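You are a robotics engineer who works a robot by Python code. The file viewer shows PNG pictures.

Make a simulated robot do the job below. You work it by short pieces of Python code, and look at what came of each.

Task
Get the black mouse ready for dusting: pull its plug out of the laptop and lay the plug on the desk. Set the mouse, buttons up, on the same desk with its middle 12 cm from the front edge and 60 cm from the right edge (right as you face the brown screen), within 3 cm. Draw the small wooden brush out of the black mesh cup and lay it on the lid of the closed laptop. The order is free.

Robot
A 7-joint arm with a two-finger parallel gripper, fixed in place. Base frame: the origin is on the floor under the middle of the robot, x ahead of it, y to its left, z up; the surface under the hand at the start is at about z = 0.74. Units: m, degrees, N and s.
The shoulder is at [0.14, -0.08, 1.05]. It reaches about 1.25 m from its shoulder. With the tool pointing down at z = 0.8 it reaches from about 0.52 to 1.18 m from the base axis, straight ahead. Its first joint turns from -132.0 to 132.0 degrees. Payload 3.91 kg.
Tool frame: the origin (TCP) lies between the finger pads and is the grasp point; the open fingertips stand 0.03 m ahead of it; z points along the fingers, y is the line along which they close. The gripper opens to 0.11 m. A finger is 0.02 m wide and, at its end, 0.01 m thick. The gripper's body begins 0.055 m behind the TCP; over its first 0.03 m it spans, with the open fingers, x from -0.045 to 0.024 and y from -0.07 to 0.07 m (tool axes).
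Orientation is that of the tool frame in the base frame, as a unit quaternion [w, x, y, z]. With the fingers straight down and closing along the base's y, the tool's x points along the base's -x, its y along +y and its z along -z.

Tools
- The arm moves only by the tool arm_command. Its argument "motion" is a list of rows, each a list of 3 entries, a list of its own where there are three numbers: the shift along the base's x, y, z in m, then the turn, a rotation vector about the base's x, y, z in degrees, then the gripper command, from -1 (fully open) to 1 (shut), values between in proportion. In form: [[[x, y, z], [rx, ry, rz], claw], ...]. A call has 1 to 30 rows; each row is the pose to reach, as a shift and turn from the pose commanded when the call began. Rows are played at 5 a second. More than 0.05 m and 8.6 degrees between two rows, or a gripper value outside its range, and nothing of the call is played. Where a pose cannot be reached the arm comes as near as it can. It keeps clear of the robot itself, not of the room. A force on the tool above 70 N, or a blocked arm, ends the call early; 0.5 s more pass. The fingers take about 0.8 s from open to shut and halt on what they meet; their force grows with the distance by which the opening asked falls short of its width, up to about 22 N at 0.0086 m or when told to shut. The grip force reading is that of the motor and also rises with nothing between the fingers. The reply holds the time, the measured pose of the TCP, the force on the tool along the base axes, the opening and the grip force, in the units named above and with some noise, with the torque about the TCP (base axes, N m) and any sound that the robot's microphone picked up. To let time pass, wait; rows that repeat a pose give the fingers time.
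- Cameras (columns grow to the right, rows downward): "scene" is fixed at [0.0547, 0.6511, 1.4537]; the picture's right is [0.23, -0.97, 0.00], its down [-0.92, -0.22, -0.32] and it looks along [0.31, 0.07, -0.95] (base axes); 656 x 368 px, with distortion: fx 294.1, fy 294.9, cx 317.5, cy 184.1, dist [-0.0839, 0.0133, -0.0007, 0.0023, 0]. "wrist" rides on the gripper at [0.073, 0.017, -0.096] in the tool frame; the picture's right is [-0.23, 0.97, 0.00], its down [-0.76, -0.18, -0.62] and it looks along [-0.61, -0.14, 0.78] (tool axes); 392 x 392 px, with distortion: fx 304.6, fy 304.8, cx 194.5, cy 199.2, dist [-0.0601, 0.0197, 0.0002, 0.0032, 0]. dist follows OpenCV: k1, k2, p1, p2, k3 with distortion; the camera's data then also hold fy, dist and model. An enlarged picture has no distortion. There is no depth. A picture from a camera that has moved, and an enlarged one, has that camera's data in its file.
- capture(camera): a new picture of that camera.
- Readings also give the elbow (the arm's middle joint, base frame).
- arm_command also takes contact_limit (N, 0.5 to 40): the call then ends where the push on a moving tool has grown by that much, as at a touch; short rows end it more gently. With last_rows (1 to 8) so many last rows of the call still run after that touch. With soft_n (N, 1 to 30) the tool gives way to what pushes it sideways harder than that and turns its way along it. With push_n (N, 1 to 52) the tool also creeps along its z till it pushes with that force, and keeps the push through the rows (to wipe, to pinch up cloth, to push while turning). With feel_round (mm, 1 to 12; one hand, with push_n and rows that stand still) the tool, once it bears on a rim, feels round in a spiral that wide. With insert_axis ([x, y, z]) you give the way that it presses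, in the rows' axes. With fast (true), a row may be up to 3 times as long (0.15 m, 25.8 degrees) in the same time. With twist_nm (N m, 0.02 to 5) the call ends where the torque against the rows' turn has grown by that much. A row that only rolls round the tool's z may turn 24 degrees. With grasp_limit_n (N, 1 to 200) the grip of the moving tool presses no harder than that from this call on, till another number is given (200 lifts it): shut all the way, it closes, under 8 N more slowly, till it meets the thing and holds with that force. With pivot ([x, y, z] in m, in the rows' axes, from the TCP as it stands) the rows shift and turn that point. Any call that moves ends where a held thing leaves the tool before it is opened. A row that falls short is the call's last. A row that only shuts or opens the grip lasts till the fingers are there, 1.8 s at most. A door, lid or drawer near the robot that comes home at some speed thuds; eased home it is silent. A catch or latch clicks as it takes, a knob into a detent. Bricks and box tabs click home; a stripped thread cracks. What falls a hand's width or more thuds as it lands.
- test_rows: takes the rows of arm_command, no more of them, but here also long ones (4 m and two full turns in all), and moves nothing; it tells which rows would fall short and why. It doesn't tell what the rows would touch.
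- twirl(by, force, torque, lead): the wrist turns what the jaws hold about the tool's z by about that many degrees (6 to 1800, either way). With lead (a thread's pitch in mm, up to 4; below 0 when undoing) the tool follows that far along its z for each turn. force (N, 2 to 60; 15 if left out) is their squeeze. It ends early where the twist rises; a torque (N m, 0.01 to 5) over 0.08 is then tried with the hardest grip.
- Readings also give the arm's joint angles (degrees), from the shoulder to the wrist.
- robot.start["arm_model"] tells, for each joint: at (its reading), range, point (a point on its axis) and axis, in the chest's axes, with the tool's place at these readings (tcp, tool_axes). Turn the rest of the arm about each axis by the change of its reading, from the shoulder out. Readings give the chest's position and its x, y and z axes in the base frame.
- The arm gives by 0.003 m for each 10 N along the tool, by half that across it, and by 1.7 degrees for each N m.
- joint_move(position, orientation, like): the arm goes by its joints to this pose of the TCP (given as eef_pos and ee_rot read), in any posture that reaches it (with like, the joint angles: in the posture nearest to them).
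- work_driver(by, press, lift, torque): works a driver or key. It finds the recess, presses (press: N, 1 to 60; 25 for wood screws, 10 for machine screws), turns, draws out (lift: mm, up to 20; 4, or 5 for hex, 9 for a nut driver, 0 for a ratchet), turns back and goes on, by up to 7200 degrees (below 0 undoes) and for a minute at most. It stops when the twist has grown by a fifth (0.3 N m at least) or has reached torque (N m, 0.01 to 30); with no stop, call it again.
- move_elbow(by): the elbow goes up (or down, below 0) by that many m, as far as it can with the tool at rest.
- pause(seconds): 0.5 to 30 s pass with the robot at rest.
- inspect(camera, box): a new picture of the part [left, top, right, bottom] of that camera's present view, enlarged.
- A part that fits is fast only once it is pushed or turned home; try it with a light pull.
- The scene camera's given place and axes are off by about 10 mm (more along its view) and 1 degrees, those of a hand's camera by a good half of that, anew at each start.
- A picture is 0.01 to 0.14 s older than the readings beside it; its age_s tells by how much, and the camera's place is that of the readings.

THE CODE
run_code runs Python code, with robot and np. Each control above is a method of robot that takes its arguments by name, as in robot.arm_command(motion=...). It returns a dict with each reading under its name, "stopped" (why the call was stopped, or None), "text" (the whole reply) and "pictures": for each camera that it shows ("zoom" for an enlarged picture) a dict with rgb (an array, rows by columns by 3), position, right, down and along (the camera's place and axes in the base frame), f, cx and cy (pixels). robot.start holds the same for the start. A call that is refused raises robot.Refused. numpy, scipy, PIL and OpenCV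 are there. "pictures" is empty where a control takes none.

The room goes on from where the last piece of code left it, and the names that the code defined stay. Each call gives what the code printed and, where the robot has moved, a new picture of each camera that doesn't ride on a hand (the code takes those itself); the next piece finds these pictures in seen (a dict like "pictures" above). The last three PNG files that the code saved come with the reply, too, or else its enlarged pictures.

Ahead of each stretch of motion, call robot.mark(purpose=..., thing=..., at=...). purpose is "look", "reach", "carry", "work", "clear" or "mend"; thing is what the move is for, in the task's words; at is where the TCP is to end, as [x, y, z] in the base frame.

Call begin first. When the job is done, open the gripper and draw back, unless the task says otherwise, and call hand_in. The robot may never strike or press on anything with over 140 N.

Request:
begin()

```text
The code runs in /workdir/runs/start0.
time_s: 0.0
eef_pos: [0.4655, 0.3538, 0.989]
ee_rot: [0.001, 0.0, 1.0, 0.0]
ft_force: [0.0, -0.1, 0.6]
torque: [0.03, 0.02, -0.02]
finger_gap: 0.1102
grip_force: 0.0
joint angles: [-53.2, 16.5, 0.0, 124.8, 0.0, 38.6, 53.1]
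elbow: [0.2588, 0.0759, 1.557]
chest position: [0.1397, 0.0002, 1.0507]
chest axes: [[1.0, 0.0, 0.0], [0.0, 1.0, 0.0], [0.0, 0.0, 1.0]]
at 0 s; pictures: scene
```

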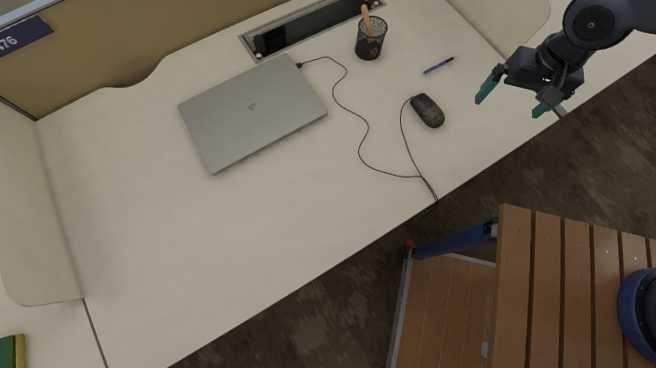

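```python
import numpy as np, cv2
from PIL import Image
print(robot.start.keys())
for k,v in robot.start.items():
    if k!='pictures': print(k, v)
for k,p in robot.start['pictures'].items():
    print(k,{a:b for a,b in p.items() if a!='rgb'})
r=robot.capture(camera='scene')
sc=r['pictures']['scene']
Image.fromarray(sc['rgb']).resize((1968,1104),Image.LANCZOS).save('s.png')
r=robot.capture(camera='wrist')
w=r['pictures']['wrist']
print({a:b for a,b in w.items() if a!='rgb'})
Image.fromarray(w['rgb']).resize((784,784),Image.LANCZOS).save('w.png')
```

```text
dict_keys(['stopped', 'text', 'time_s', 'eef_pos', 'ee_rot', 'ft_force', 'torque', 'finger_gap', 'grip_force', 'joint angles', 'elbow', 'chest position', 'chest axes', 'pictures', 'arm_model'])
stopped None
text time_s: 0.0
eef_pos: [0.4655, 0.3538, 0.989]
ee_rot: [0.001, 0.0, 1.0, 0.0]
ft_force: [0.0, -0.1, 0.6]
torque: [0.03, 0.02, -0.02]
finger_gap: 0.1102
grip_force: 0.0
joint angles: [-53.2, 16.5, 0.0, 124.8, 0.0, 38.6, 53.1]
elbow: [0.2588, 0.0759, 1.557]
chest position: [0.1397, 0.0002, 1.0507]
chest axes: [[1.0, 0.0, 0.0], [0.0, 1.0, 0.0], [0.0, 0.0, 1.0]]
time_s 0.0
eef_pos [0.4655, 0.3538, 0.989]
ee_rot [0.001, 0.0, 1.0, 0.0]
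ft_force [0.0, -0.1, 0.6]
torque [0.03, 0.02, -0.02]
finger_gap 0.1102
grip_force 0.0
joint angles [-53.2, 16.5, 0.0, 124.8, 0.0, 38.6, 53.1]
elbow [0.2588, 0.0759, 1.557]
chest position [0.1397, 0.0002, 1.0507]
chest axes [[1.0, 0.0, 0.0], [0.0, 1.0, 0.0], [0.0, 0.0, 1.0]]
arm_model {'at': [-53.18, 16.51, -0.04, 124.84, 0.02, 38.65, 53.12], 'range': [[-129.0, 129.0], [-84.0, 118.0], [-147.0, 147.0], [2.0, 147.0], [-164.0, 164.0], [-115.0, 115.0], [-172.0, 172.0]], 'point': [[0.0, -0.08, -0.1698], [0.0, -0.08, 0.0002], [0.0276, -0.0431, 0.1557], [0.1177, 0.0772, 0.506], [0.1984, 0.1848, 0.4091], [0.3256, 0.3544, 0.144], [0.3256, 0.3544, 0.074]], 'axis': [[0.0, 0.0, -1.0], [-0.8005, 0.5993, 0.0], [0.1703, 0.2275, 0.9588], [-0.8001, 0.5999, -0.0002], [0.3748, 0.4996, -0.781], [-0.8, 0.6, -0.0001], [0.0, -0.0001, -1.0]], 'slides': [False, False, False, False, False, False, False], 'tcp': [0.3256, 0.3544, -0.061], 'tool_axes': [[-1.0, -0.0001, 0.0], [-0.0001, 1.0, -0.0001], [0.0, -0.0001, -1.0]]}
scene {'position': array([0.0547, 0.6511, 1.4537]), 'right': array([ 0.2272, -0.9738,  0.    ]), 'down': array([-0.9234, -0.2154, -0.3176]), 'along': array([ 0.3093,  0.0722, -0.9482]), 'f': 294.1, 'cx': 317.5, 'cy': 184.1, 'fy': 294.9, 'dist': array([-0.0839,  0.0133, -0.0007,  0.0023,  0.    ]), 'model': 'radial', 'age_s': 0.036}
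wrist {'position': array([0.3925, 0.3719, 1.0837]), 'right': array([ 0.2263,  0.9741, -0.0017]), 'down': array([ 0.7618, -0.176 ,  0.6235]), 'along': array([ 0.607 , -0.1424, -0.7819]), 'f': 304.6, 'cx': 194.5, 'cy': 199.2, 'fy': 304.8, 'dist': array([-0.0601,  0.0197,  0.0002,  0.0032,  0.    ]), 'model': 'radial', 'age_s': 0.049}
{'position': array([0.3925, 0.3719, 1.0837]), 'right': array([ 0.2263,  0.9741, -0.0017]), 'down': array([ 0.7618, -0.176 ,  0.6235]), 'along': array([ 0.607 , -0.1424, -0.7819]), 'f': 304.6, 'cx': 194.5, 'cy': 199.2, 'fy': 304.8, 'dist': array([-0.0601,  0.0197,  0.0002,  0.0032,  0.    ]), 'model': 'radial', 'age_s': 0.049}
at 0 s; pictures: s.png, w.png
```

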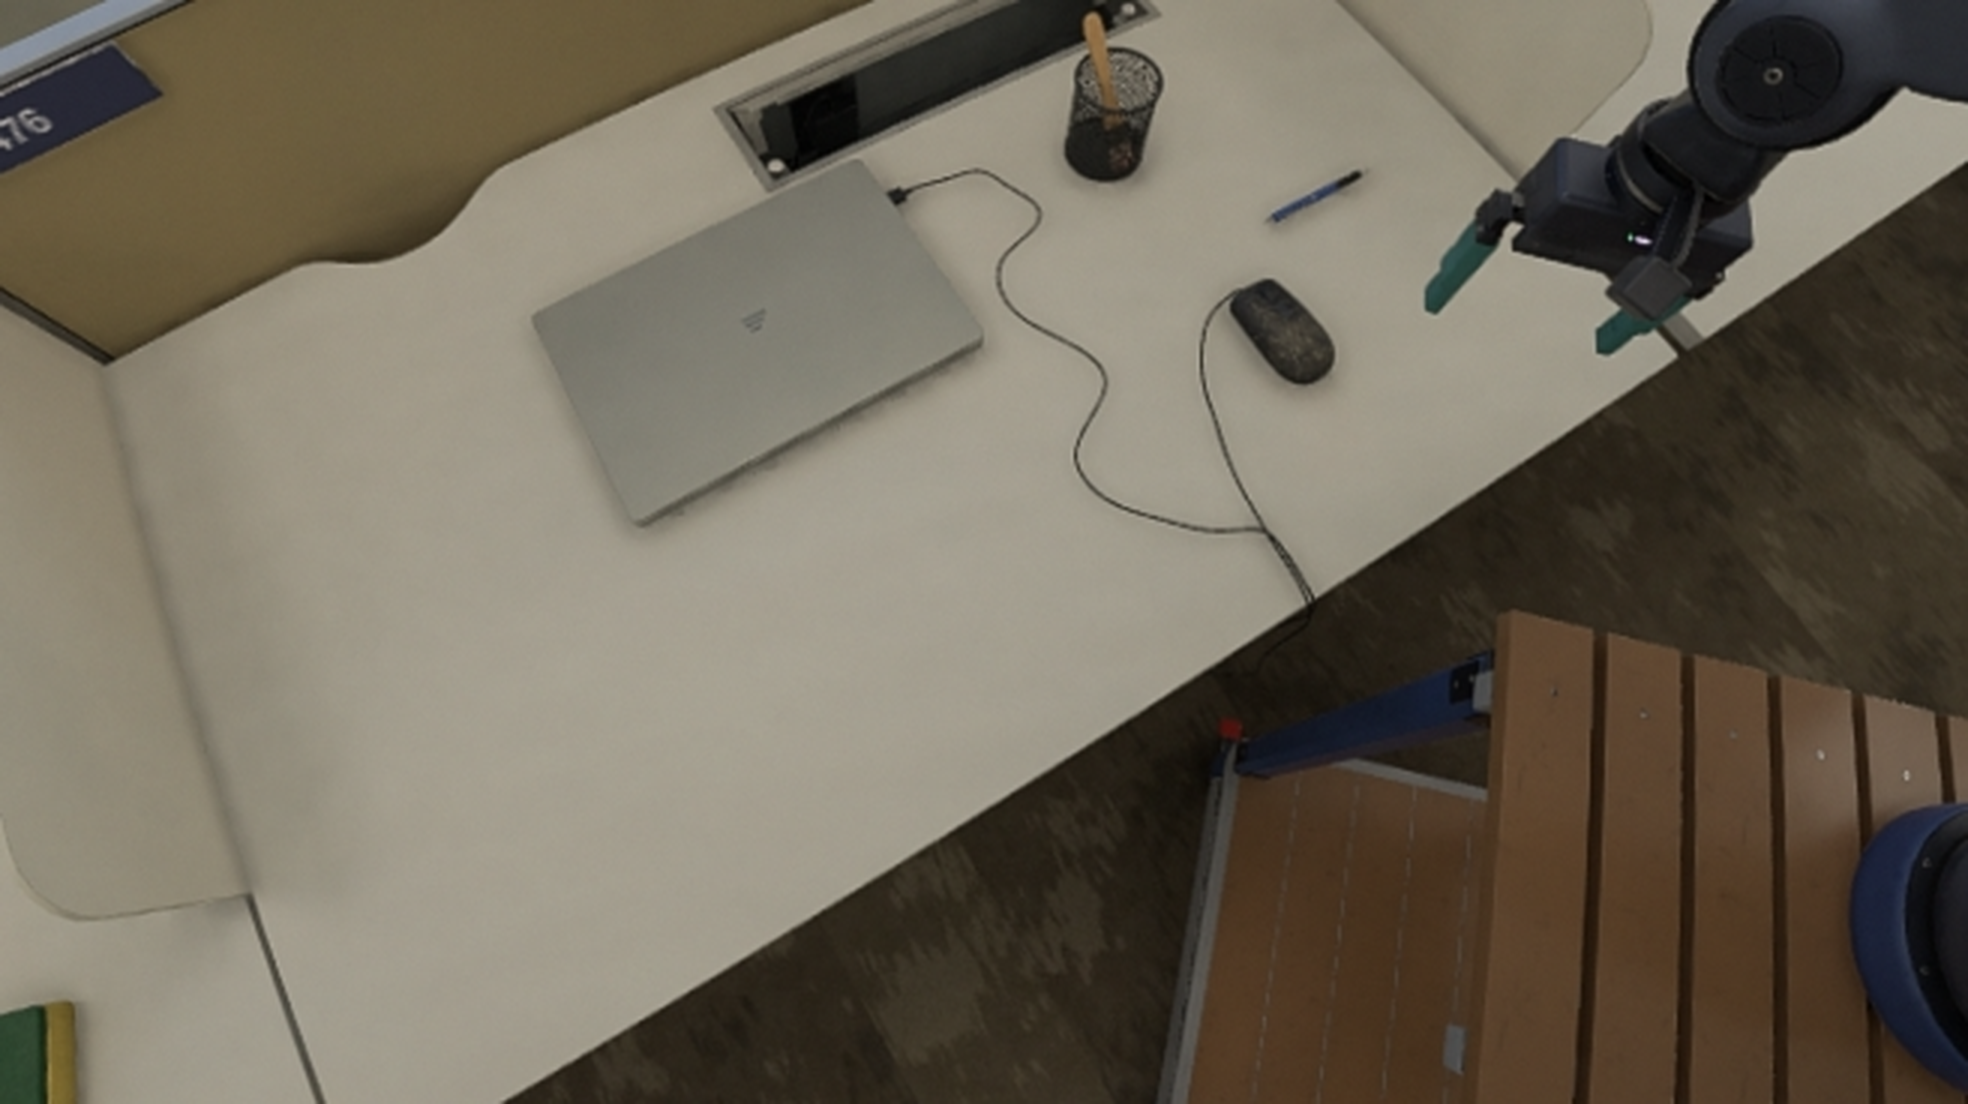

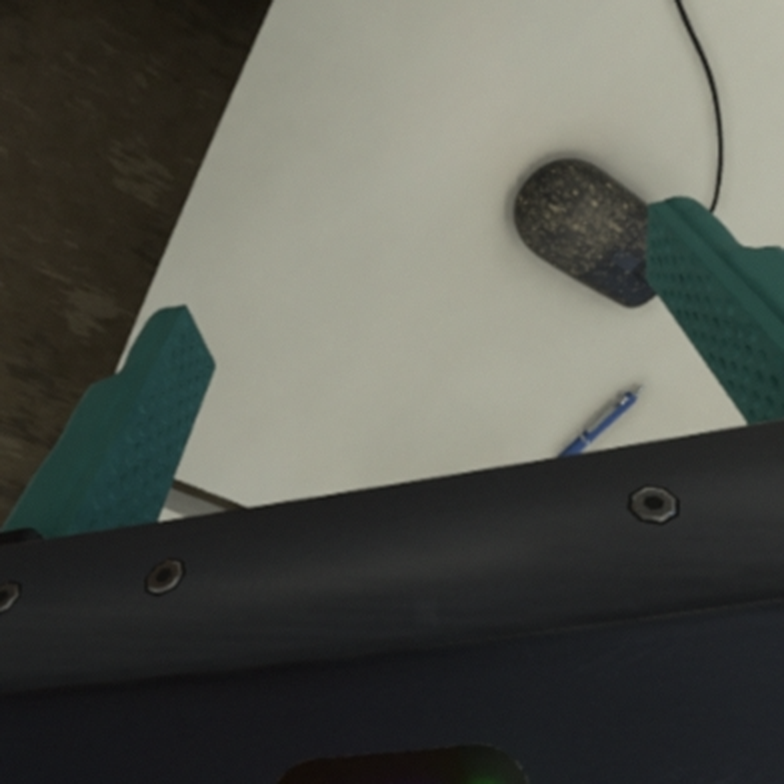

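```python
def ray(p,u,v):
    K=np.array([[p['f'],0,p['cx']],[0,p.get('fy',p['f']),p['cy']],[0,0,1]])
    d=p.get('dist',None)
    if d is None: d=np.zeros(5)
    q=cv2.undistortPointsIter(np.array([[[u,v]]],float),K,np.array(d,float),None,None,(3,100,1e-9))[0,0]
    r=np.array(p['right'])*q[0]+np.array(p['down'])*q[1]+np.array(p['along'])
    return np.array(p['position']),r/np.linalg.norm(r)
def onz(p,u,v,z):
    o,r=ray(p,u,v); return o+r*(z-o[2])/r[2]
def proj(p,P):
    P=np.atleast_2d(P)-np.array(p['position'])
    c=np.stack([P@np.array(p['right']),P@np.array(p['down']),P@np.array(p['along'])],1)
    K=np.array([[p['f'],0,p['cx']],[0,p.get('fy',p['f']),p['cy']],[0,0,1]])
    d=p.get('dist',None)
    if d is None: d=np.zeros(5)
    return cv2.projectPoints(c,np.zeros(3),np.zeros(3),K,np.array(d,float))[0][:,0]
def tri(obs):
    A=np.zeros((3,3));b=np.zeros(3);R=[]
    for p,u,v in obs:
        o,r=ray(p,u,v);M=np.eye(3)-np.outer(r,r);A+=M;b+=M@o;R.append((o,M))
    X=np.linalg.solve(A,b)
    return X,[round(float(np.linalg.norm(M@(X-o))),4) for o,M in R]
def zoom(cam,box,name=None,s=1):
    z=robot.inspect(camera=cam,box=box)['pictures']['zoom']
    if name:
        im=Image.fromarray(z['rgb'])
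        if s!=1: im=im.resize((int(im.width*s),int(im.height*s)),Image.LANCZOS)
        im.save(name)
    return z
np.set_printoptions(precision=4,suppress=True)
sc0=sc;w0=w
zplug=zoom('scene',[275,42,335,88],'z1.png')
zcup=zoom('scene',[335,0,405,70],'z2.png')
zedge=zoom('scene',[430,0,656,150],'z3.png')
for z in (zplug,zcup,zedge): print(z['rgb'].shape,{a:b for a,b in z.items() if a!='rgb'})
```

```text
(373, 656, 3) {'position': array([0.0547, 0.6511, 1.4537]), 'right': array([ 0.2272, -0.9738,  0.    ]), 'down': array([-0.9234, -0.2154, -0.3176]), 'along': array([ 0.3093,  0.0722, -0.9482]), 'f': 2283.0, 'cx': 428.6, 'cy': 1123.4, 'age_s': 0.036}
(373, 656, 3) {'position': array([0.0547, 0.6511, 1.4537]), 'right': array([ 0.2272, -0.9738,  0.    ]), 'down': array([-0.9234, -0.2154, -0.3176]), 'along': array([ 0.3093,  0.0722, -0.9482]), 'f': 1454.4, 'cx': 60.6, 'cy': 942.5, 'age_s': 0.036}
(373, 656, 3) {'position': array([0.0547, 0.6511, 1.4537]), 'right': array([ 0.2272, -0.9738,  0.    ]), 'down': array([-0.9234, -0.2154, -0.3176]), 'along': array([ 0.3093,  0.0722, -0.9482]), 'f': 638.2, 'cx': -179.9, 'cy': 447.4, 'age_s': 0.036}
at 0 s; pictures: z1.png, z2.png, z3.png
```

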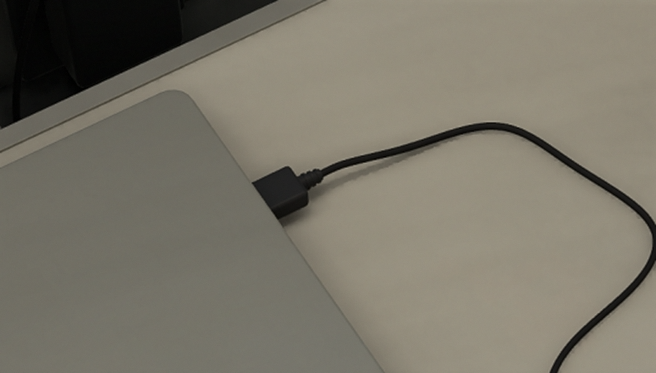

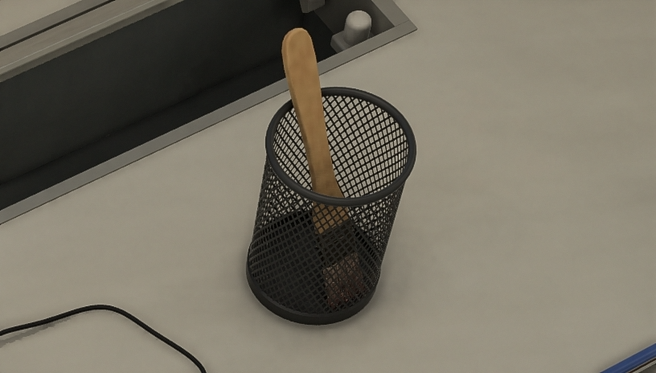

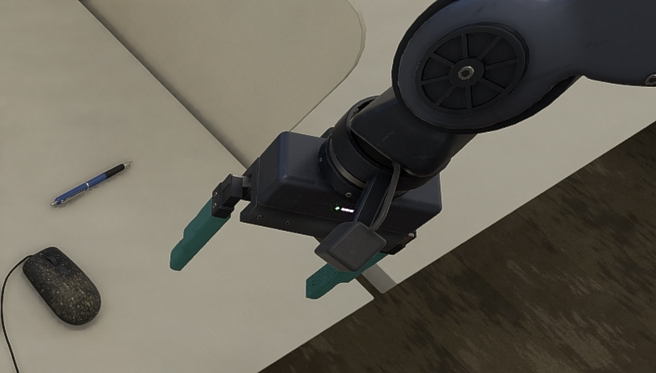

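```python
def topview(p,z,x0,x1,y0,y1,res=0.001,grid=0.1):
    xs=np.arange(x1,x0,-res); ys=np.arange(y1,y0,-res)
    X,Y=np.meshgrid(xs,ys,indexing='ij')
    P=np.stack([X.ravel(),Y.ravel(),np.full(X.size,z)],1)
    Q=P-np.array(p['position'])
    c=np.stack([Q@p['right'],Q@p['down'],Q@p['along']],1)
    x=c[:,0]/c[:,2];y=c[:,1]/c[:,2]
    d=p.get('dist',None)
    if d is None: d=np.zeros(5)
    r2=x*x+y*y;k=1+d[0]*r2+d[1]*r2*r2
    xd=x*k+2*d[2]*x*y+d[3]*(r2+2*x*x);yd=y*k+d[2]*(r2+2*y*y)+2*d[3]*x*y
    u=(xd*p['f']+p['cx']);v=(yd*p.get('fy',p['f'])+p['cy'])
    u[c[:,2]<=0]=-10
    im=cv2.remap(p['rgb'],u.reshape(X.shape).astype('f4'),v.reshape(X.shape).astype('f4'),cv2.INTER_CUBIC)
    im=np.ascontiguousarray(im)
    if grid:
        ov=im.copy()
        for gx in np.arange(np.ceil(x0/grid)*grid,x1,grid):
            i=int(round((x1-gx)/res));cv2.line(ov,(0,i),(im.shape[1],i),(255,0,0),1);cv2.putText(ov,'%.2f'%gx,(2,i-2),0,0.45,(255,255,0),1)
        for gy in np.arange(np.ceil(y0/grid)*grid,y1,grid):
            j=int(round((y1-gy)/res));cv2.line(ov,(j,0),(j,im.shape[0]),(255,0,0),1);cv2.putText(ov,'%.2f'%gy,(j+2,12),0,0.45,(255,255,0),1)
        im=cv2.addWeighted(im,0.45,ov,0.55,0)
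    return im
Image.fromarray(topview(sc0,0.74,-0.3,1.1,-0.2,1.5,0.00125)).save('top.png')
Image.fromarray(topview(w0,0.74,0.3,1.0,0.0,0.7,0.001)).save('topw.png')
```

```text
at 0 s; pictures: top.png, topw.png
```

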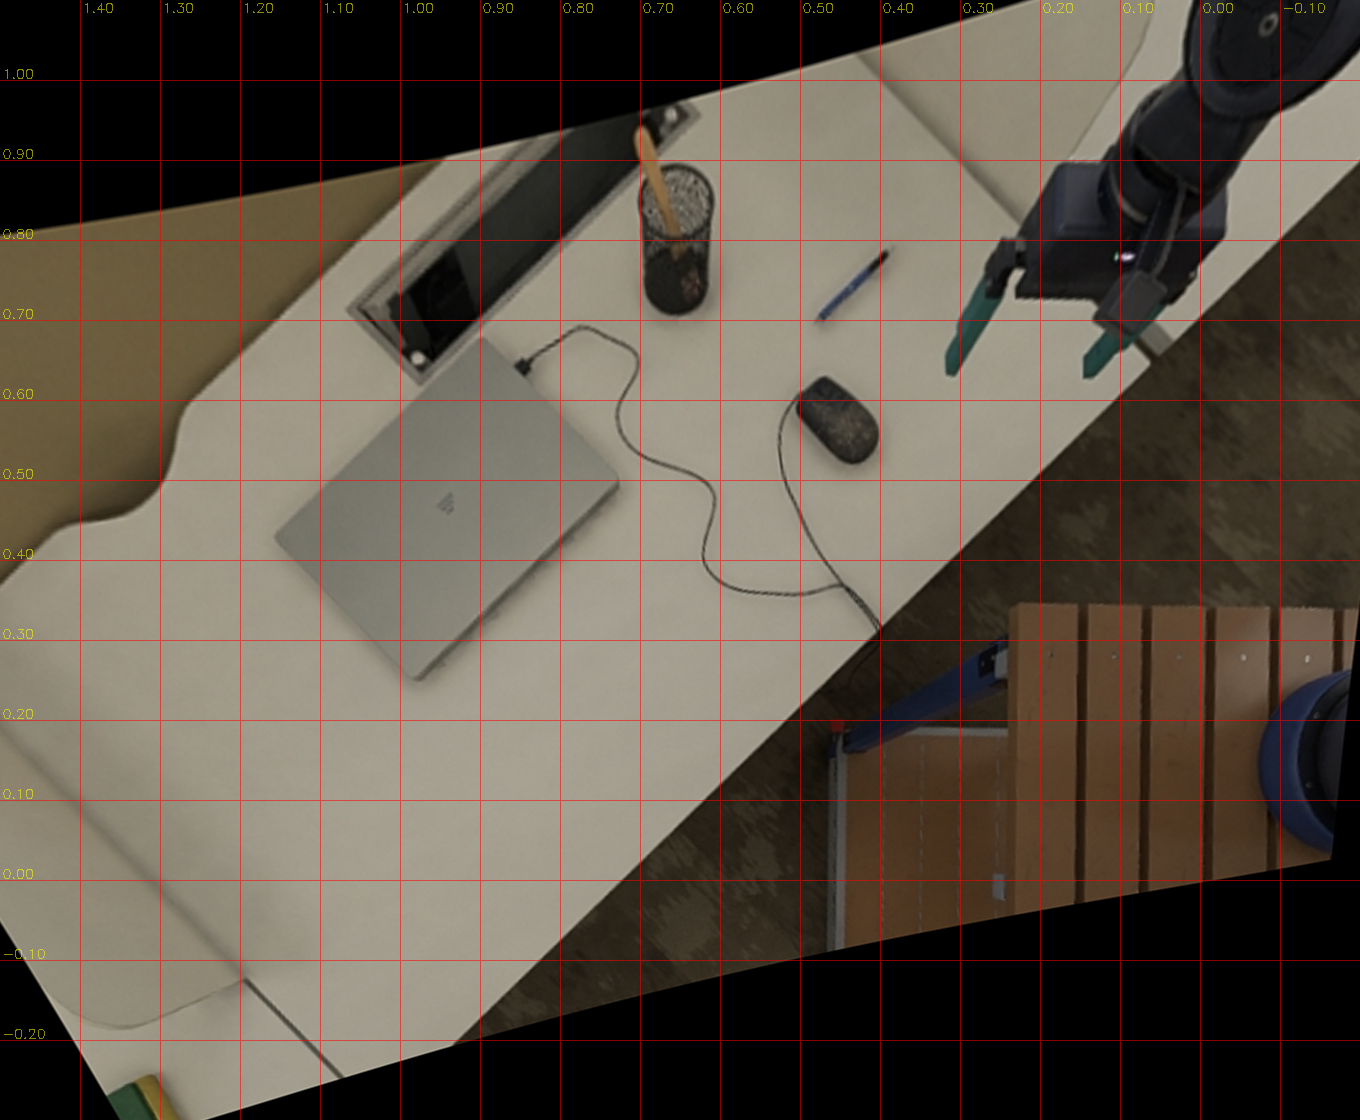

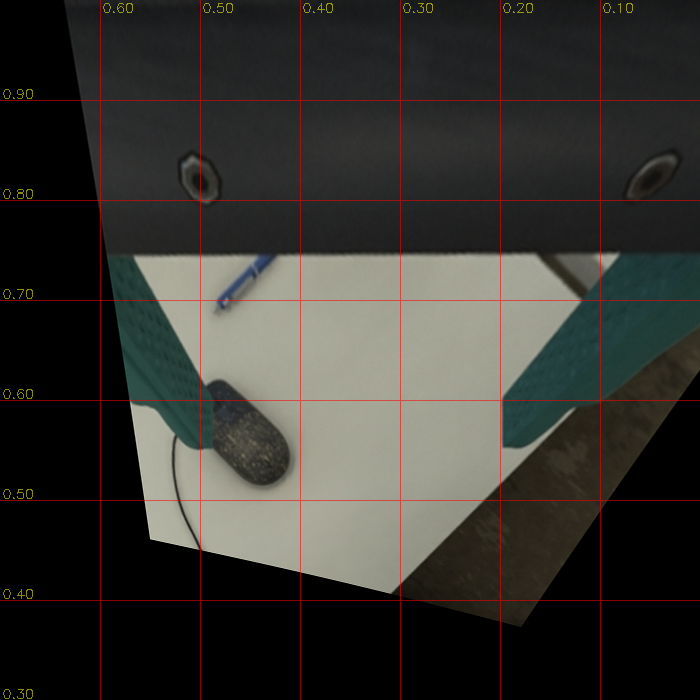

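```python
za=zoom('scene',[395,45,485,135],'z1.png',2)
zb=zoom('wrist',[230,50,392,240],'z2.png',2)
zc=zoom('scene',[465,60,585,135],'z3.png',2)
print(zb['rgb'].shape,{a:b for a,b in zb.items() if a!='rgb'})
```

```text
(392, 392, 3) {'position': array([0.3925, 0.3719, 1.0837]), 'right': array([ 0.2263,  0.9741, -0.0017]), 'down': array([ 0.7618, -0.176 ,  0.6235]), 'along': array([ 0.607 , -0.1424, -0.7819]), 'f': 612.5, 'cx': -27.1, 'cy': 308.4, 'age_s': 0.049}
at 0 s; pictures: z1.png, z2.png, z3.png
```

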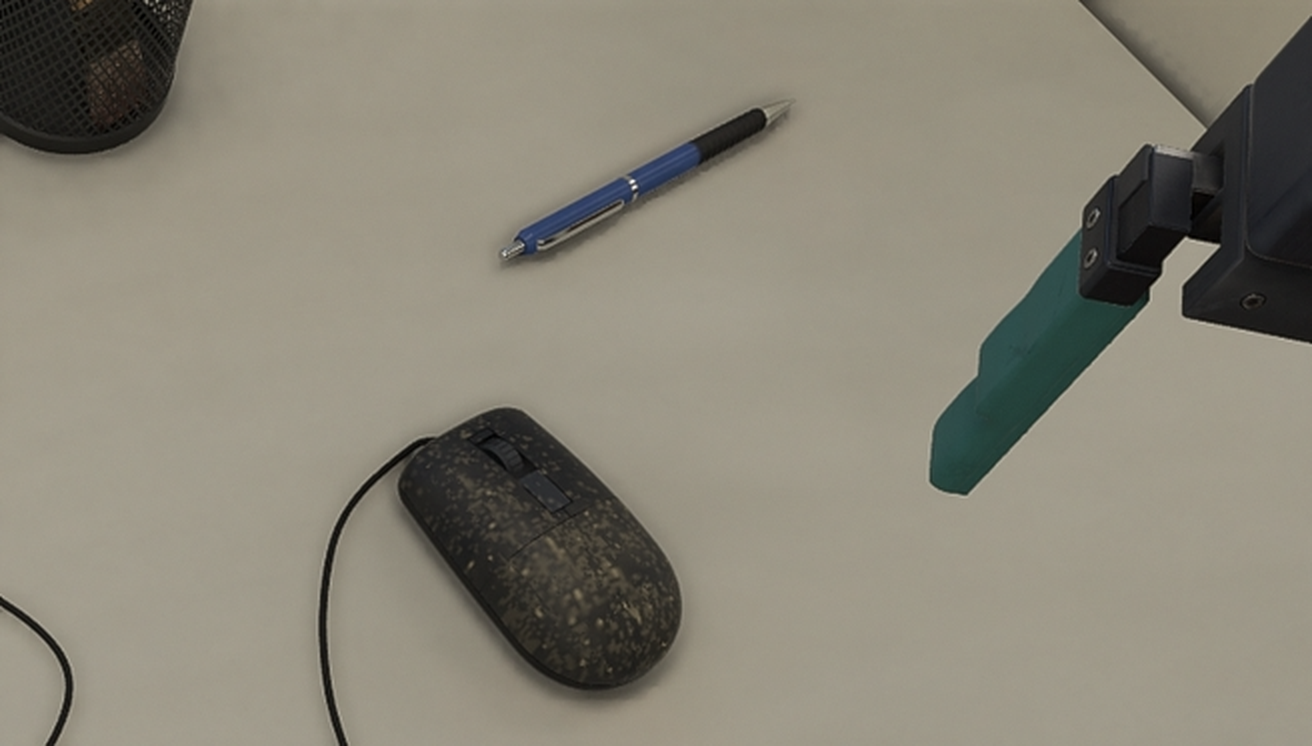

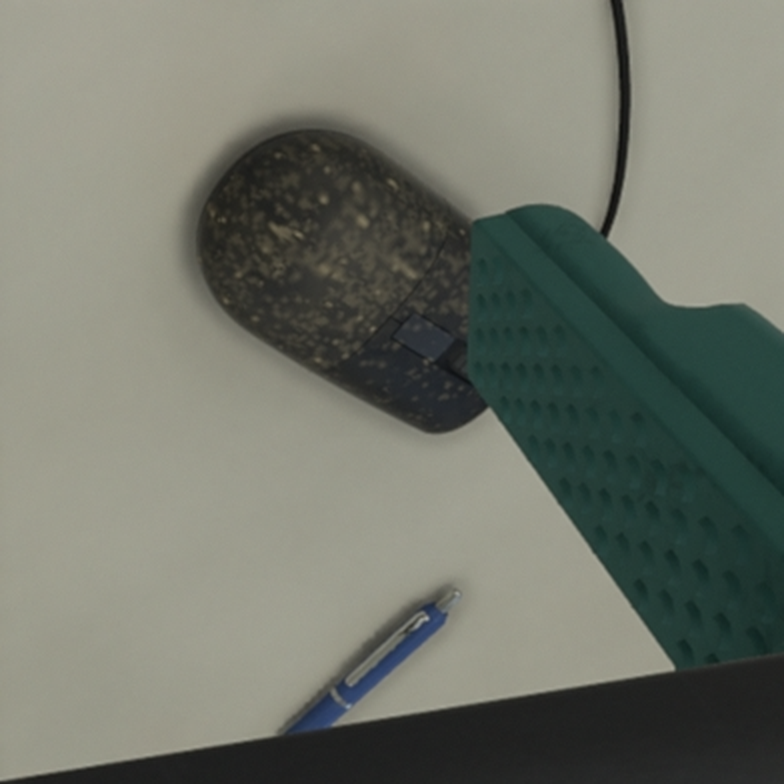

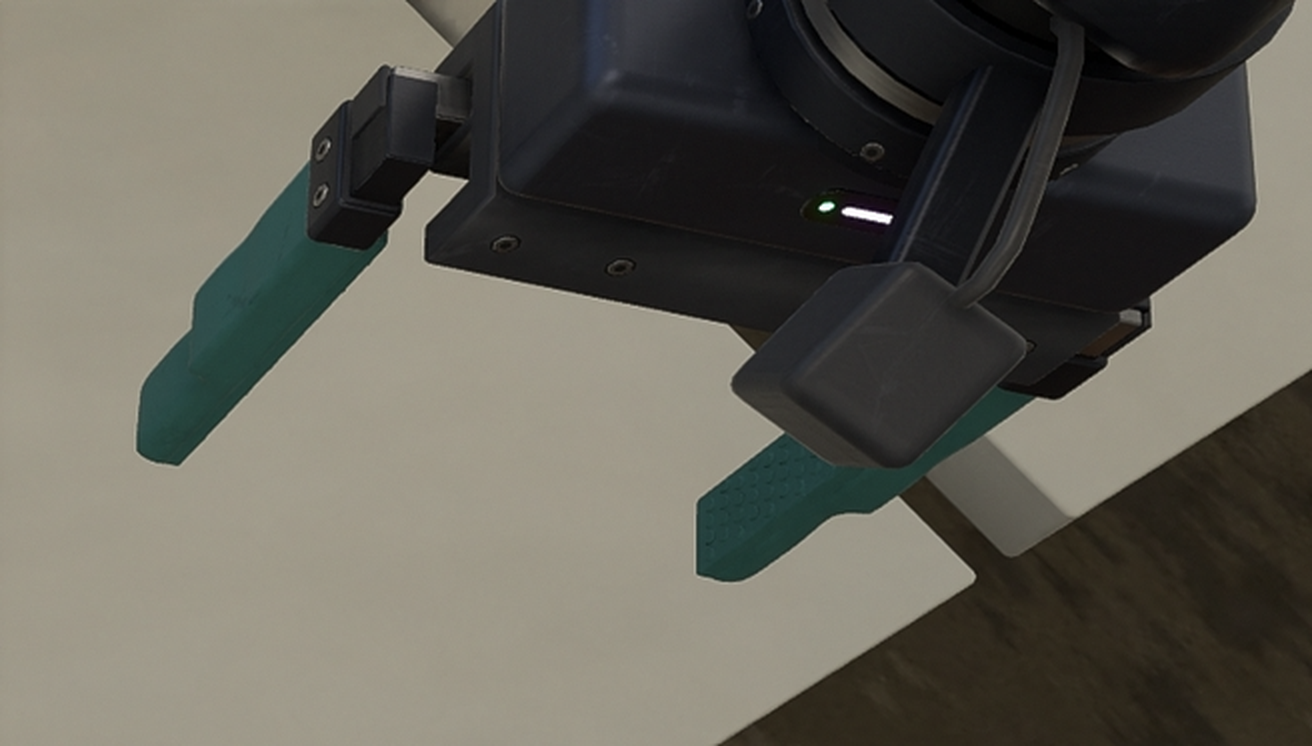

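```python
def h(u,v,s=2): return ((u+.5)/s-.5,(v+.5)/s-.5)
for n,a,b in [('penend',(503,256),(460,592)),('ring',(633,186),(340,698)),('dpi',(547,492),(424,338)),('spot',(629,609),(283,232))]:
    print(n,tri([(za,*h(*a)),(zb,*h(*b))]), onz(za,*h(*a),.745),onz(zb,*h(*b),.745))
print('corner',onz(zc,*h(978,579),.74), onz(zc,*h(900,496),.74),onz(zc,*h(718,745),.74),onz(zc,*h(1072,519),.74))
print('right edge', onz(za,*h(1080,0),.74),onz(za,*h(1205,126),.74))
# fingertips
T=np.array([0.4655,0.3538,0.989])
for P in [(-.01,-.055,-.03),(.01,-.055,-.03),(-.01,.055,-.03),(.01,.055,-.03),(-.01,.065,-.03),(.01,.065,-.03)]:
    print(P,proj(zc,T+P)*2+.5, proj(w0,T+P)*2+.5)
for uv in [(506,1102),(1000,790),(1310,598),(1680,355),(250,897),(322,1102),(108,362),(532,320),(638,526),(985,338),(860,158),(898,196)]:
    print(uv,onz(sc0,*h(*uv,3),.74))
for uv in [(272,2),(118,370),(172,487),(222,513)]:
    print(uv,onz(w0,*h(*uv),.74))
```

```text
penend (array([0.6785, 0.4837, 0.7558]), [0.0024, 0.0024]) [0.6913 0.4809 0.745 ] [0.6847 0.4867 0.745 ]
ring (array([0.7164, 0.4419, 0.7591]), [0.0031, 0.0031]) [0.7343 0.4369 0.745 ] [0.726  0.4446 0.745 ]
dpi (array([0.5648, 0.4634, 0.7802]), [0.001, 0.001]) [0.5927 0.4538 0.745 ] [0.5835 0.4736 0.745 ]
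spot (array([0.5296, 0.4296, 0.7742]), [0.0012, 0.0012]) [0.5514 0.4205 0.745 ] [0.5412 0.4344 0.745 ]
corner [0.6444 0.0608 0.74  ] [0.6698 0.0834 0.74  ] [0.5666 0.1401 0.74  ] [0.6734 0.0312 0.74  ]
right edge [0.8683 0.2736 0.74  ] [0.8171 0.2246 0.74  ]
(-0.01, -0.055, -0.03) [[706.5874 558.0296]] [[156.1289 329.302 ]]
(0.01, -0.055, -0.03) [[705.73   480.3475]] [[190.4658 392.5917]]
(-0.01, 0.055, -0.03) [[190.1347 458.6755]] [[622.8899 231.3074]]
(0.01, 0.055, -0.03) [[194.7808 383.1104]] [[622.7881 309.7512]]
(-0.01, 0.065, -0.03) [[143.8903 449.7791]] [[670.169  221.8405]]
(0.01, 0.065, -0.03) [[149.0218 374.4022]] [[666.1591 301.6085]]
(506, 1102) [-0.2051  0.9323  0.74  ]
(1000, 790) [0.1048 0.6254 0.74  ]
(1310, 598) [0.3172 0.4019 0.74  ]
(1680, 355) [0.6476 0.0597 0.74  ]
(250, 897) [-0.1252  1.192   0.74  ]
(322, 1102) [-0.2463  1.0724  0.74  ]
(108, 362) [0.2901 1.5858 0.74  ]
(532, 320) [0.4252 1.1555 0.74  ]
(638, 526) [0.2492 0.9796 0.74  ]
(985, 338) [0.5    0.7249 0.74  ]
(860, 158) [0.6802 0.8959 0.74  ]
(898, 196) [0.6415 0.8455 0.74  ]
(272, 2) [0.4075 0.309  0.74  ]
(118, 370) [0.5907 0.1282 0.74  ]
(172, 487) [0.7095 0.1128 0.74  ]
(222, 513) [0.7487 0.141  0.74  ]
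at 0 s; pictures: none, as the robot has not moved
```

```python
zfl=zoom('wrist',[40,130,150,270],'z1.png',2)
zfr=zoom('wrist',[290,80,370,160],'z2.png',2)
zcab=zoom('scene',[340,130,470,235],'z3.png',2)
for i in range(3):
    r=robot.capture(camera='wrist'); print({k:v for k,v in r.items() if k not in('pictures',)})
```

```text
{'stopped': None, 'text': 'taken', 'taken': ''}
{'stopped': None, 'text': 'taken', 'taken': ''}
{'stopped': None, 'text': 'taken', 'taken': ''}
at 0 s; pictures: z1.png, z2.png, z3.png
```

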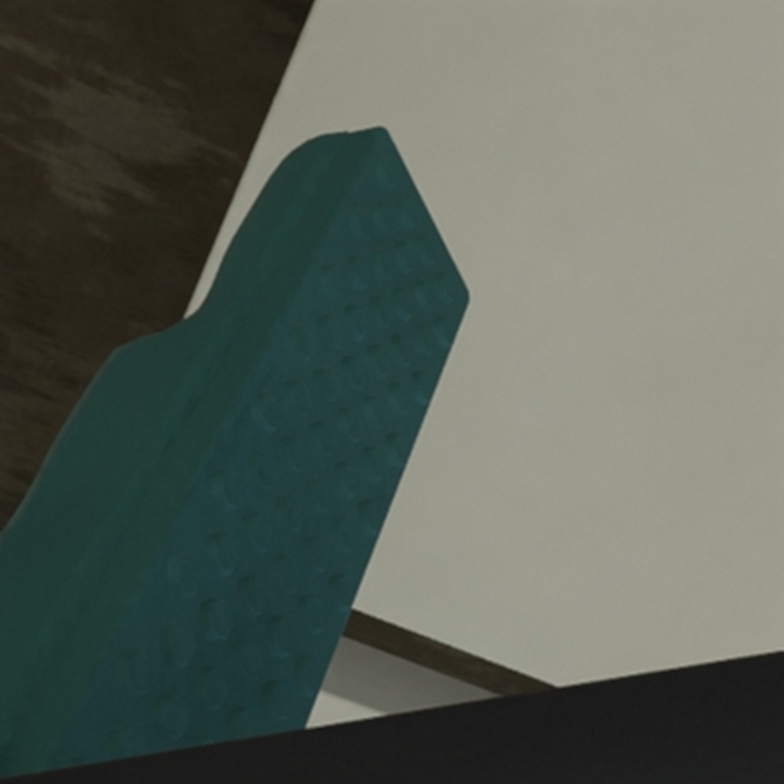

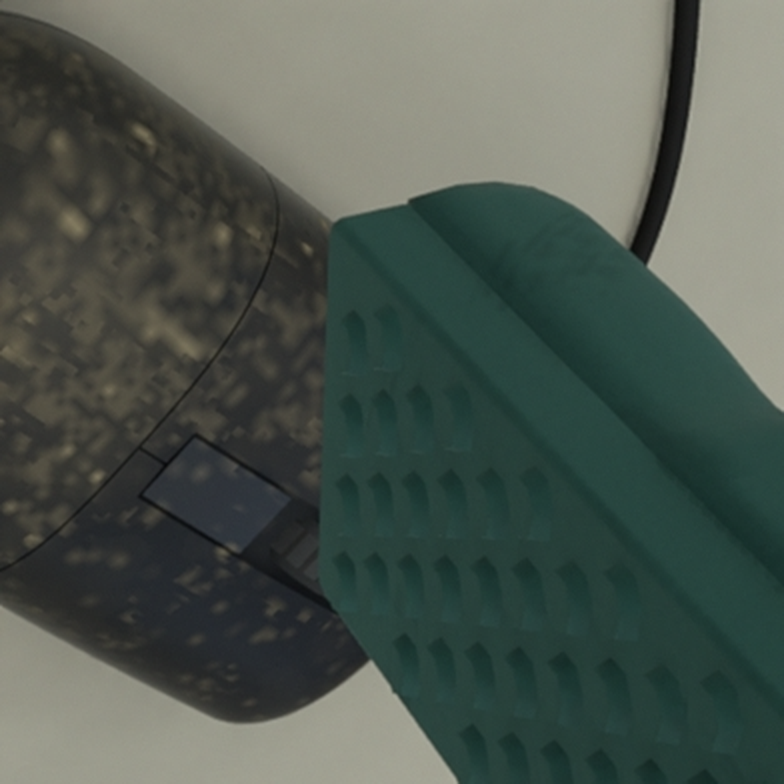

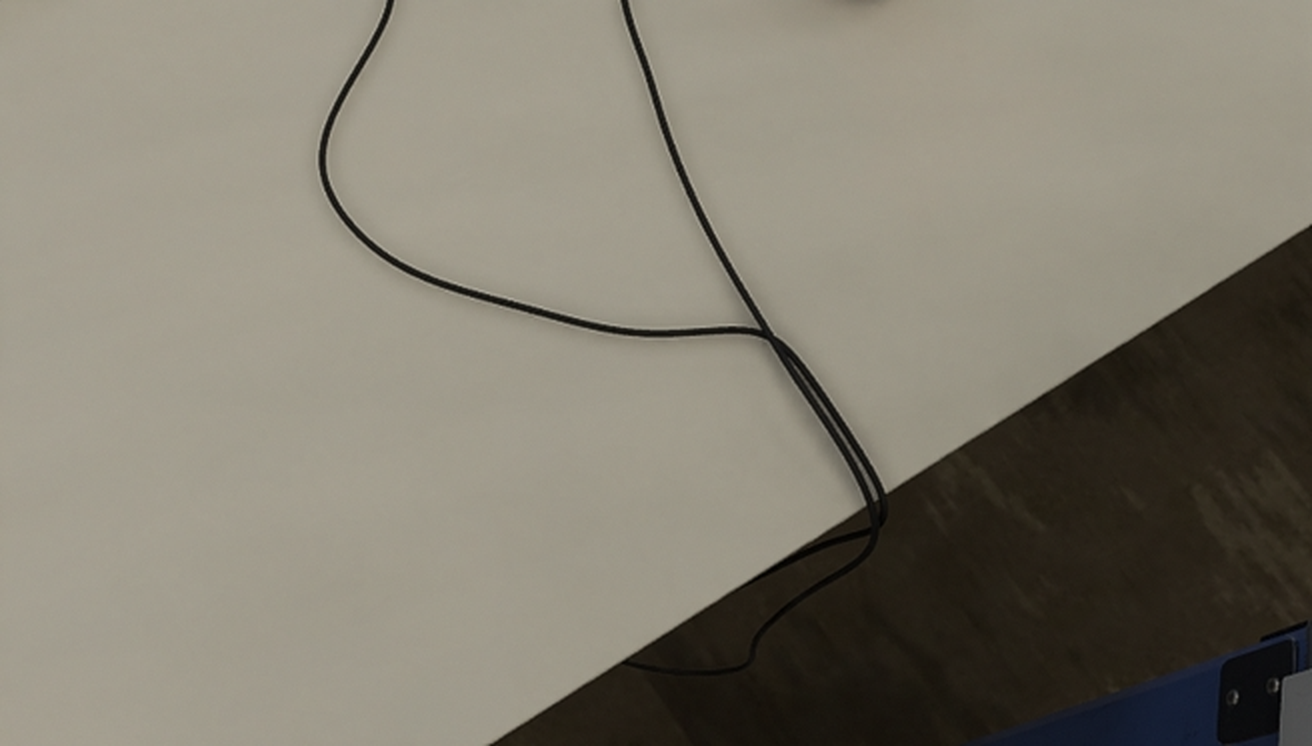

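```python
from scipy.spatial.transform import Rotation as Rot, Slerp
from scipy.optimize import least_squares
def Rq(q): return Rot.from_quat([q[1],q[2],q[3],q[0]]).as_matrix()
def camR(p):
    M=np.stack([p['right'],p['down'],p['along']],1); U,_,Vt=np.linalg.svd(M); return U@Vt
def iss(p): return np.linalg.norm(np.array(p['position'])-sc0['position'])<1e-3
CAL={'s':np.zeros(6),'w':np.zeros(6)}
def fix(p,cal=None):
    c=(cal or CAL)['s' if iss(p) else 'w']
    M=camR(p); q=dict(p); q['position']=np.array(p['position'])+M@c[:3]
    M2=M@Rot.from_rotvec(c[3:]).as_matrix(); q['right'],q['down'],q['along']=M2.T
    return q
R0=np.diag([-1.,1,-1])
Rtc=Rq(robot.start['ee_rot']).T@camR(w0); ptc=np.array([0.073,0.017,-0.096])
print(Rq(robot.start['ee_rot']).T@(w0['position']-robot.start['eef_pos']))
def toolof(p):
    R=camR(p)@Rtc.T; return np.array(p['position'])-R@ptc,R
T0=np.array([0.4654,0.3544,0.9890])
FING=[(zfl,*h(386,125),1,-1,.11,None),(zfl,*h(471,296),-1,-1,.11,None),(zfr,*h(331,221),1,1,.11,None),(zfr,*h(320,595),-1,1,.11,None),
      (zc,*h(697,575),1,-1,.11,(T0,R0)),(zc,*h(697,499),-1,-1,.11,(T0,R0)),(zc,*h(180,466),1,1,.11,(T0,R0))]
OBS={'penend':[(za,*h(503,256)),(zb,*h(460,592))],'ring':[(za,*h(633,186)),(zb,*h(340,698))],'dpi':[(za,*h(547,492)),(zb,*h(424,338))],'spot':[(za,*h(629,609)),(zb,*h(283,232))]}
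ZP={'penend':(0.005,0.001),'ring':(0.005,0.001)}
EDGE={'front':[(zc,*h(978,579)),(zc,*h(718,745)),(zcab,*h(1310,225)),(zcab,*h(490,745)),(sc0,*h(506,1102,3)),(sc0,*h(1000,790,3)),(zfl,*h(316,0)),(zfl,*h(184,316)),(w0,*h(272,2))],
      'right':[(zc,*h(978,579)),(zc,*h(900,496)),(zfl,*h(353,607)),(zfl,*h(558,686))]}
ZD=[0.74,0.005]
def bundle(verbose=True):
    names=list(OBS); X0=np.concatenate([tri([(fix(p),u,v) for p,u,v in OBS[n]])[0] for n in names])
    x0=np.concatenate([CAL['s'],CAL['w'],[0.74,0.0095,0.03,0.64,0.06,np.radians(44.5)],X0])
    def res(x,lab=None):
        cal={'s':x[:6],'w':x[6:12]}; zd,fw,fl,cx,cy,th=x[12:18]; out=[]
        def add(n,v):
            out.append(np.atleast_1d(v))
            if lab is not None: lab.append((n,np.round(v,1)))
        add('ps',x[:3]/[.01,.01,.02]);add('rs',x[3:6]/np.radians(1));add('pw',x[6:9]/[.006,.006,.01]);add('rw',x[9:12]/np.radians(.6))
        add('pri',np.array([(zd-ZD[0])/ZD[1],(fw-.0095)/.001,(fl-.03)/.001]))
        def perr(p,u,v,P,s0):
            q=fix(p,cal);o,r=ray(q,u,v);d=P-o;dist=np.linalg.norm(d);e=d-r*(d@r)
            a=np.cross(q['down'],r);a/=np.linalg.norm(a);b=np.cross(r,a)
            return np.array([e@a,e@b])/np.hypot(s0,0.7*dist/p['f'])
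        for p,u,v,sx,sy,g,TR in FING:
            T,R=TR if TR is not None else toolof(p)
            add('f',perr(p,u,v,T+R@[sx*fw,sy*g/2,fl],.0003 if TR is None else .0007))
        for i,n in enumerate(names):
            P=x[18+3*i:21+3*i]
            for p,u,v in OBS[n]: add(n,perr(p,u,v,P,.0003 if iss(p) else .0007))
            if n in ZP: add(n+'z',(P[2]-zd-ZP[n][0])/ZP[n][1])
        vv=np.array([np.cos(th),np.sin(th),0]);uu=np.array([-vv[1],vv[0],0]);C=np.array([cx,cy,zd])
        for k,nn in (('front',vv),('right',uu)):
            for p,u,v in EDGE[k]: add(k,(onz(fix(p,cal),u,v,zd)-C)@nn/(.002 if 'dist' in p else .0012))
        return np.concatenate(out)
    s=least_squares(res,x0,x_scale=0.01);x=s.x
    CAL['s'],CAL['w']=x[:6],x[6:12]
    sd=np.sqrt(np.diag(np.linalg.inv(s.jac.T@s.jac)))
    global zd,C,uu,vv,PT
    zd=x[12];th=x[17];vv=np.array([np.cos(th),np.sin(th),0]);uu=np.array([-vv[1],vv[0],0]);C=np.array([x[15],x[16],zd])
    PT={n:x[18+3*i:21+3*i] for i,n in enumerate(names)}
    print('cost',s.cost,'\nscene',x[:3],np.degrees(x[3:6]),'\nwrist',x[6:9],np.degrees(x[9:12]),'\nzd,fw,fl,C',x[12:17],np.degrees(th),'sd',sd[12:18])
    for i,n in enumerate(names): print(n,PT[n],sd[18+3*i:21+3*i])
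    lab=[];res(x,lab)
    if verbose: print([(n,v) for n,v in lab if np.max(np.abs(v))>1.8])
bundle()
print('target',C+0.6*uu+0.12*vv)
print('left edge u',[(onz(fix(sc0),*h(*q,3),zd)-C)@uu for q in [(250,897),(322,1102)]])
a=topview(fix(za),zd+0.015,0.48,0.64,0.37,0.53,0.00025,0.02);b=topview(fix(zb),zd+0.015,0.48,0.64,0.37,0.53,0.00025,0.02)
Image.fromarray(np.hstack([a,b])).save('top.png')
```

```text
[ 0.0728  0.0181 -0.0948]
cost 10.169525249498104 
scene [ 0.0027 -0.0007  0.0059] [-0.3393  0.403  -0.9894] 
wrist [-0.0046  0.006  -0.001 ] [ 0.0054 -0.3191  0.0153] 
zd,fw,fl,C [0.7411 0.0097 0.0301 0.6537 0.0575] 44.973828280789576 sd [0.0036 0.0002 0.001  0.0037 0.0041 0.0054]
penend [0.6896 0.4799 0.746 ] [0.0036 0.0026 0.0037]
ring [0.7322 0.437  0.7462] [0.0041 0.0026 0.0037]
dpi [0.5726 0.459  0.7725] [0.0025 0.0019 0.0033]
spot [0.5371 0.4244 0.7668] [0.0022 0.0017 0.0033]
[('front', np.float64(3.1))]
target [0.3145 0.5668 0.7411]
left edge u [np.float64(1.3386460895247851), np.float64(1.3386300687175405)]
at 0 s; pictures: top.png
```

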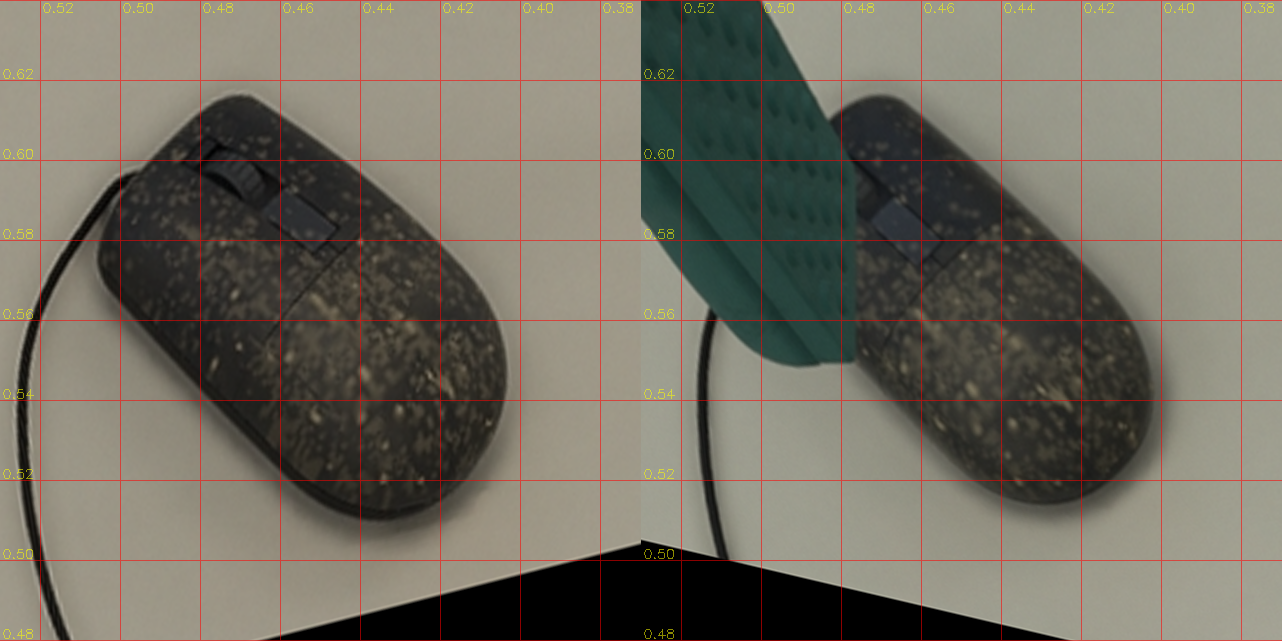

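```python
from scipy.interpolate import PchipInterpolator
def Rz(a): return Rot.from_euler('z',a,degrees=True).as_matrix()
def claw(g): return float(np.clip(1-g/0.055,-1,1))
CMD={'p':T0.copy(),'R':R0.copy(),'c':-1.0}
def plan(wps,v=0.2,w=36,blend=0.04,ease=True,start=None):
    """wps: list of (pos,R,claw); corners rounded, speed eased; gives absolute poses per row"""
    st=start or CMD
    P=[st['p']]+[np.array(a[0],float) for a in wps];Rs=[st['R']]+[a[1] for a in wps];G=[st['c']]+[a[2] for a in wps]
    t=[0]
    for i in range(len(wps)):
        ang=np.degrees(Rot.from_matrix(Rs[i+1]@Rs[i].T).magnitude())
        t.append(t[-1]+max(np.linalg.norm(P[i+1]-P[i])/v,ang/w,0.05))
    t=np.array(t);Y=np.array([np.r_[P[i],Rot.from_matrix(Rs[i]@Rs[0].T).as_rotvec(),G[i]] for i in range(len(P))])
    def f(s):
        for i in range(1,len(t)-1):
            b=min(blend/v,(t[i]-t[i-1])/2,(t[i+1]-t[i])/2)
            if abs(s-t[i])<b:
                a0=Y[i]+(Y[i-1]-Y[i])*b/(t[i]-t[i-1]);a2=Y[i]+(Y[i+1]-Y[i])*b/(t[i+1]-t[i]);k=(s-t[i]+b)/(2*b)
                return (1-k)**2*a0+2*k*(1-k)*Y[i]+k*k*a2
        return np.array([np.interp(s,t,Y[:,j]) for j in range(7)])
    ramp=min(0.5,t[-1]) if ease else 1e-6
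    n=max(1,int(np.ceil((t[-1]+ramp)/0.2)));TT=n*0.2
    tt=np.linspace(0,TT,n*50+1);vel=np.clip(np.minimum(tt,TT-tt)/ramp,0,1);s=np.r_[0,np.cumsum((vel[1:]+vel[:-1])/2)];s=s/s[-1]*t[-1]
    out=[]
    for k in range(1,n+1):
        y=f(s[k*50]);out.append((y[:3],Rot.from_rotvec(y[3:6]).as_matrix()@Rs[0],float(np.clip(y[6],-1,1))))
    return out
def rows(ps): return [[(p-CMD['p']).tolist(),np.degrees(Rot.from_matrix(R@CMD['R'].T).as_rotvec()).tolist(),c] for p,R,c in ps]
def run(ps,**kw):
    global last
    r=robot.arm_command(motion=rows(ps),**kw);last=r
    if r['stopped'] or 'soft_n' in kw or 'push_n' in kw:
        CMD.update(p=np.array(r['eef_pos']),c=ps[-1][2])
        if Rot.from_matrix(ps[-1][1]@CMD['R'].T).magnitude()>1e-3 or 'soft_n' in kw: CMD['R']=Rq(r['ee_rot'])
    else: CMD.update(p=np.array(ps[-1][0]),R=ps[-1][1],c=ps[-1][2])
    print(len(ps),'rows |',r['text'].replace('\n',' | ').split('| elbow')[0],'| stopped',r['stopped'],'| err',np.array(r['eef_pos'])-CMD['p'],np.degrees(Rot.from_matrix(Rq(r['ee_rot'])@CMD['R'].T).as_rotvec()))
    extra={k:v for k,v in r.items() if k not in ('stopped','text','time_s','eef_pos','ee_rot','ft_force','torque','finger_gap','grip_force','joint angles','elbow','chest position','chest axes','pictures')}
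    if extra: print(extra)
    return r
Rm=Rz(44)@R0
pm=np.array([0.560,0.451,0.86])
ps=plan([(pm+[0,0,0.04],Rm,claw(.09)),(pm,Rm,claw(.09))])
print(robot.test_rows(motion=rows(ps))['text'])
robot.mark(purpose='reach',thing='black mouse',at=[0.560,0.451,0.776])
r=run(ps); print(r['text'], r['pictures'].keys())
w1=robot.capture(camera='wrist')['pictures']['wrist']
print(toolof(w1)[0])
Image.fromarray(w1['rgb']).resize((784,784),Image.LANCZOS).save('w.png')
Image.fromarray(topview(fix(w1),zd+0.015,0.48,0.64,0.37,0.53,0.00025,0.02)).save('top.png')
```

```text
every row is in reach
10 rows | time_s: 2.9 | eef_pos: [0.5605, 0.4505, 0.8593] | ee_rot: [0.0, -0.374, 0.927, -0.002] | ft_force: [0.3, 0.8, 0.9] | torque: [0.0, -0.01, -0.01] | finger_gap: 0.0888 | grip_force: 0.1 | joint angles: [-44.8, 37.5, 8.6, 109.0, -9.4, 34.4, 15.6]  | stopped None | err [ 0.0005 -0.0005 -0.0007] [-0.2126 -0.0859 -0.0566]
{"joints allow a turn about the tool's z of": [220.0, -230.0]}
time_s: 2.9
eef_pos: [0.5605, 0.4505, 0.8593]
ee_rot: [0.0, -0.374, 0.927, -0.002]
ft_force: [0.3, 0.8, 0.9]
torque: [0.0, -0.01, -0.01]
finger_gap: 0.0888
grip_force: 0.1
joint angles: [-44.8, 37.5, 8.6, 109.0, -9.4, 34.4, 15.6]
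elbow: [0.3948, 0.1811, 1.4516]
joints allow a turn about the tool's z of: [220.0, -230.0]
chest position: [0.1398, 0.0002, 1.0507]
chest axes: [[1.0, 0.0, -0.0001], [0.0, 1.0, 0.0], [0.0001, 0.0, 1.0]] dict_keys([])
[0.5598 0.451  0.8583]
at 3 s; pictures: scene, w.png, top.png
```

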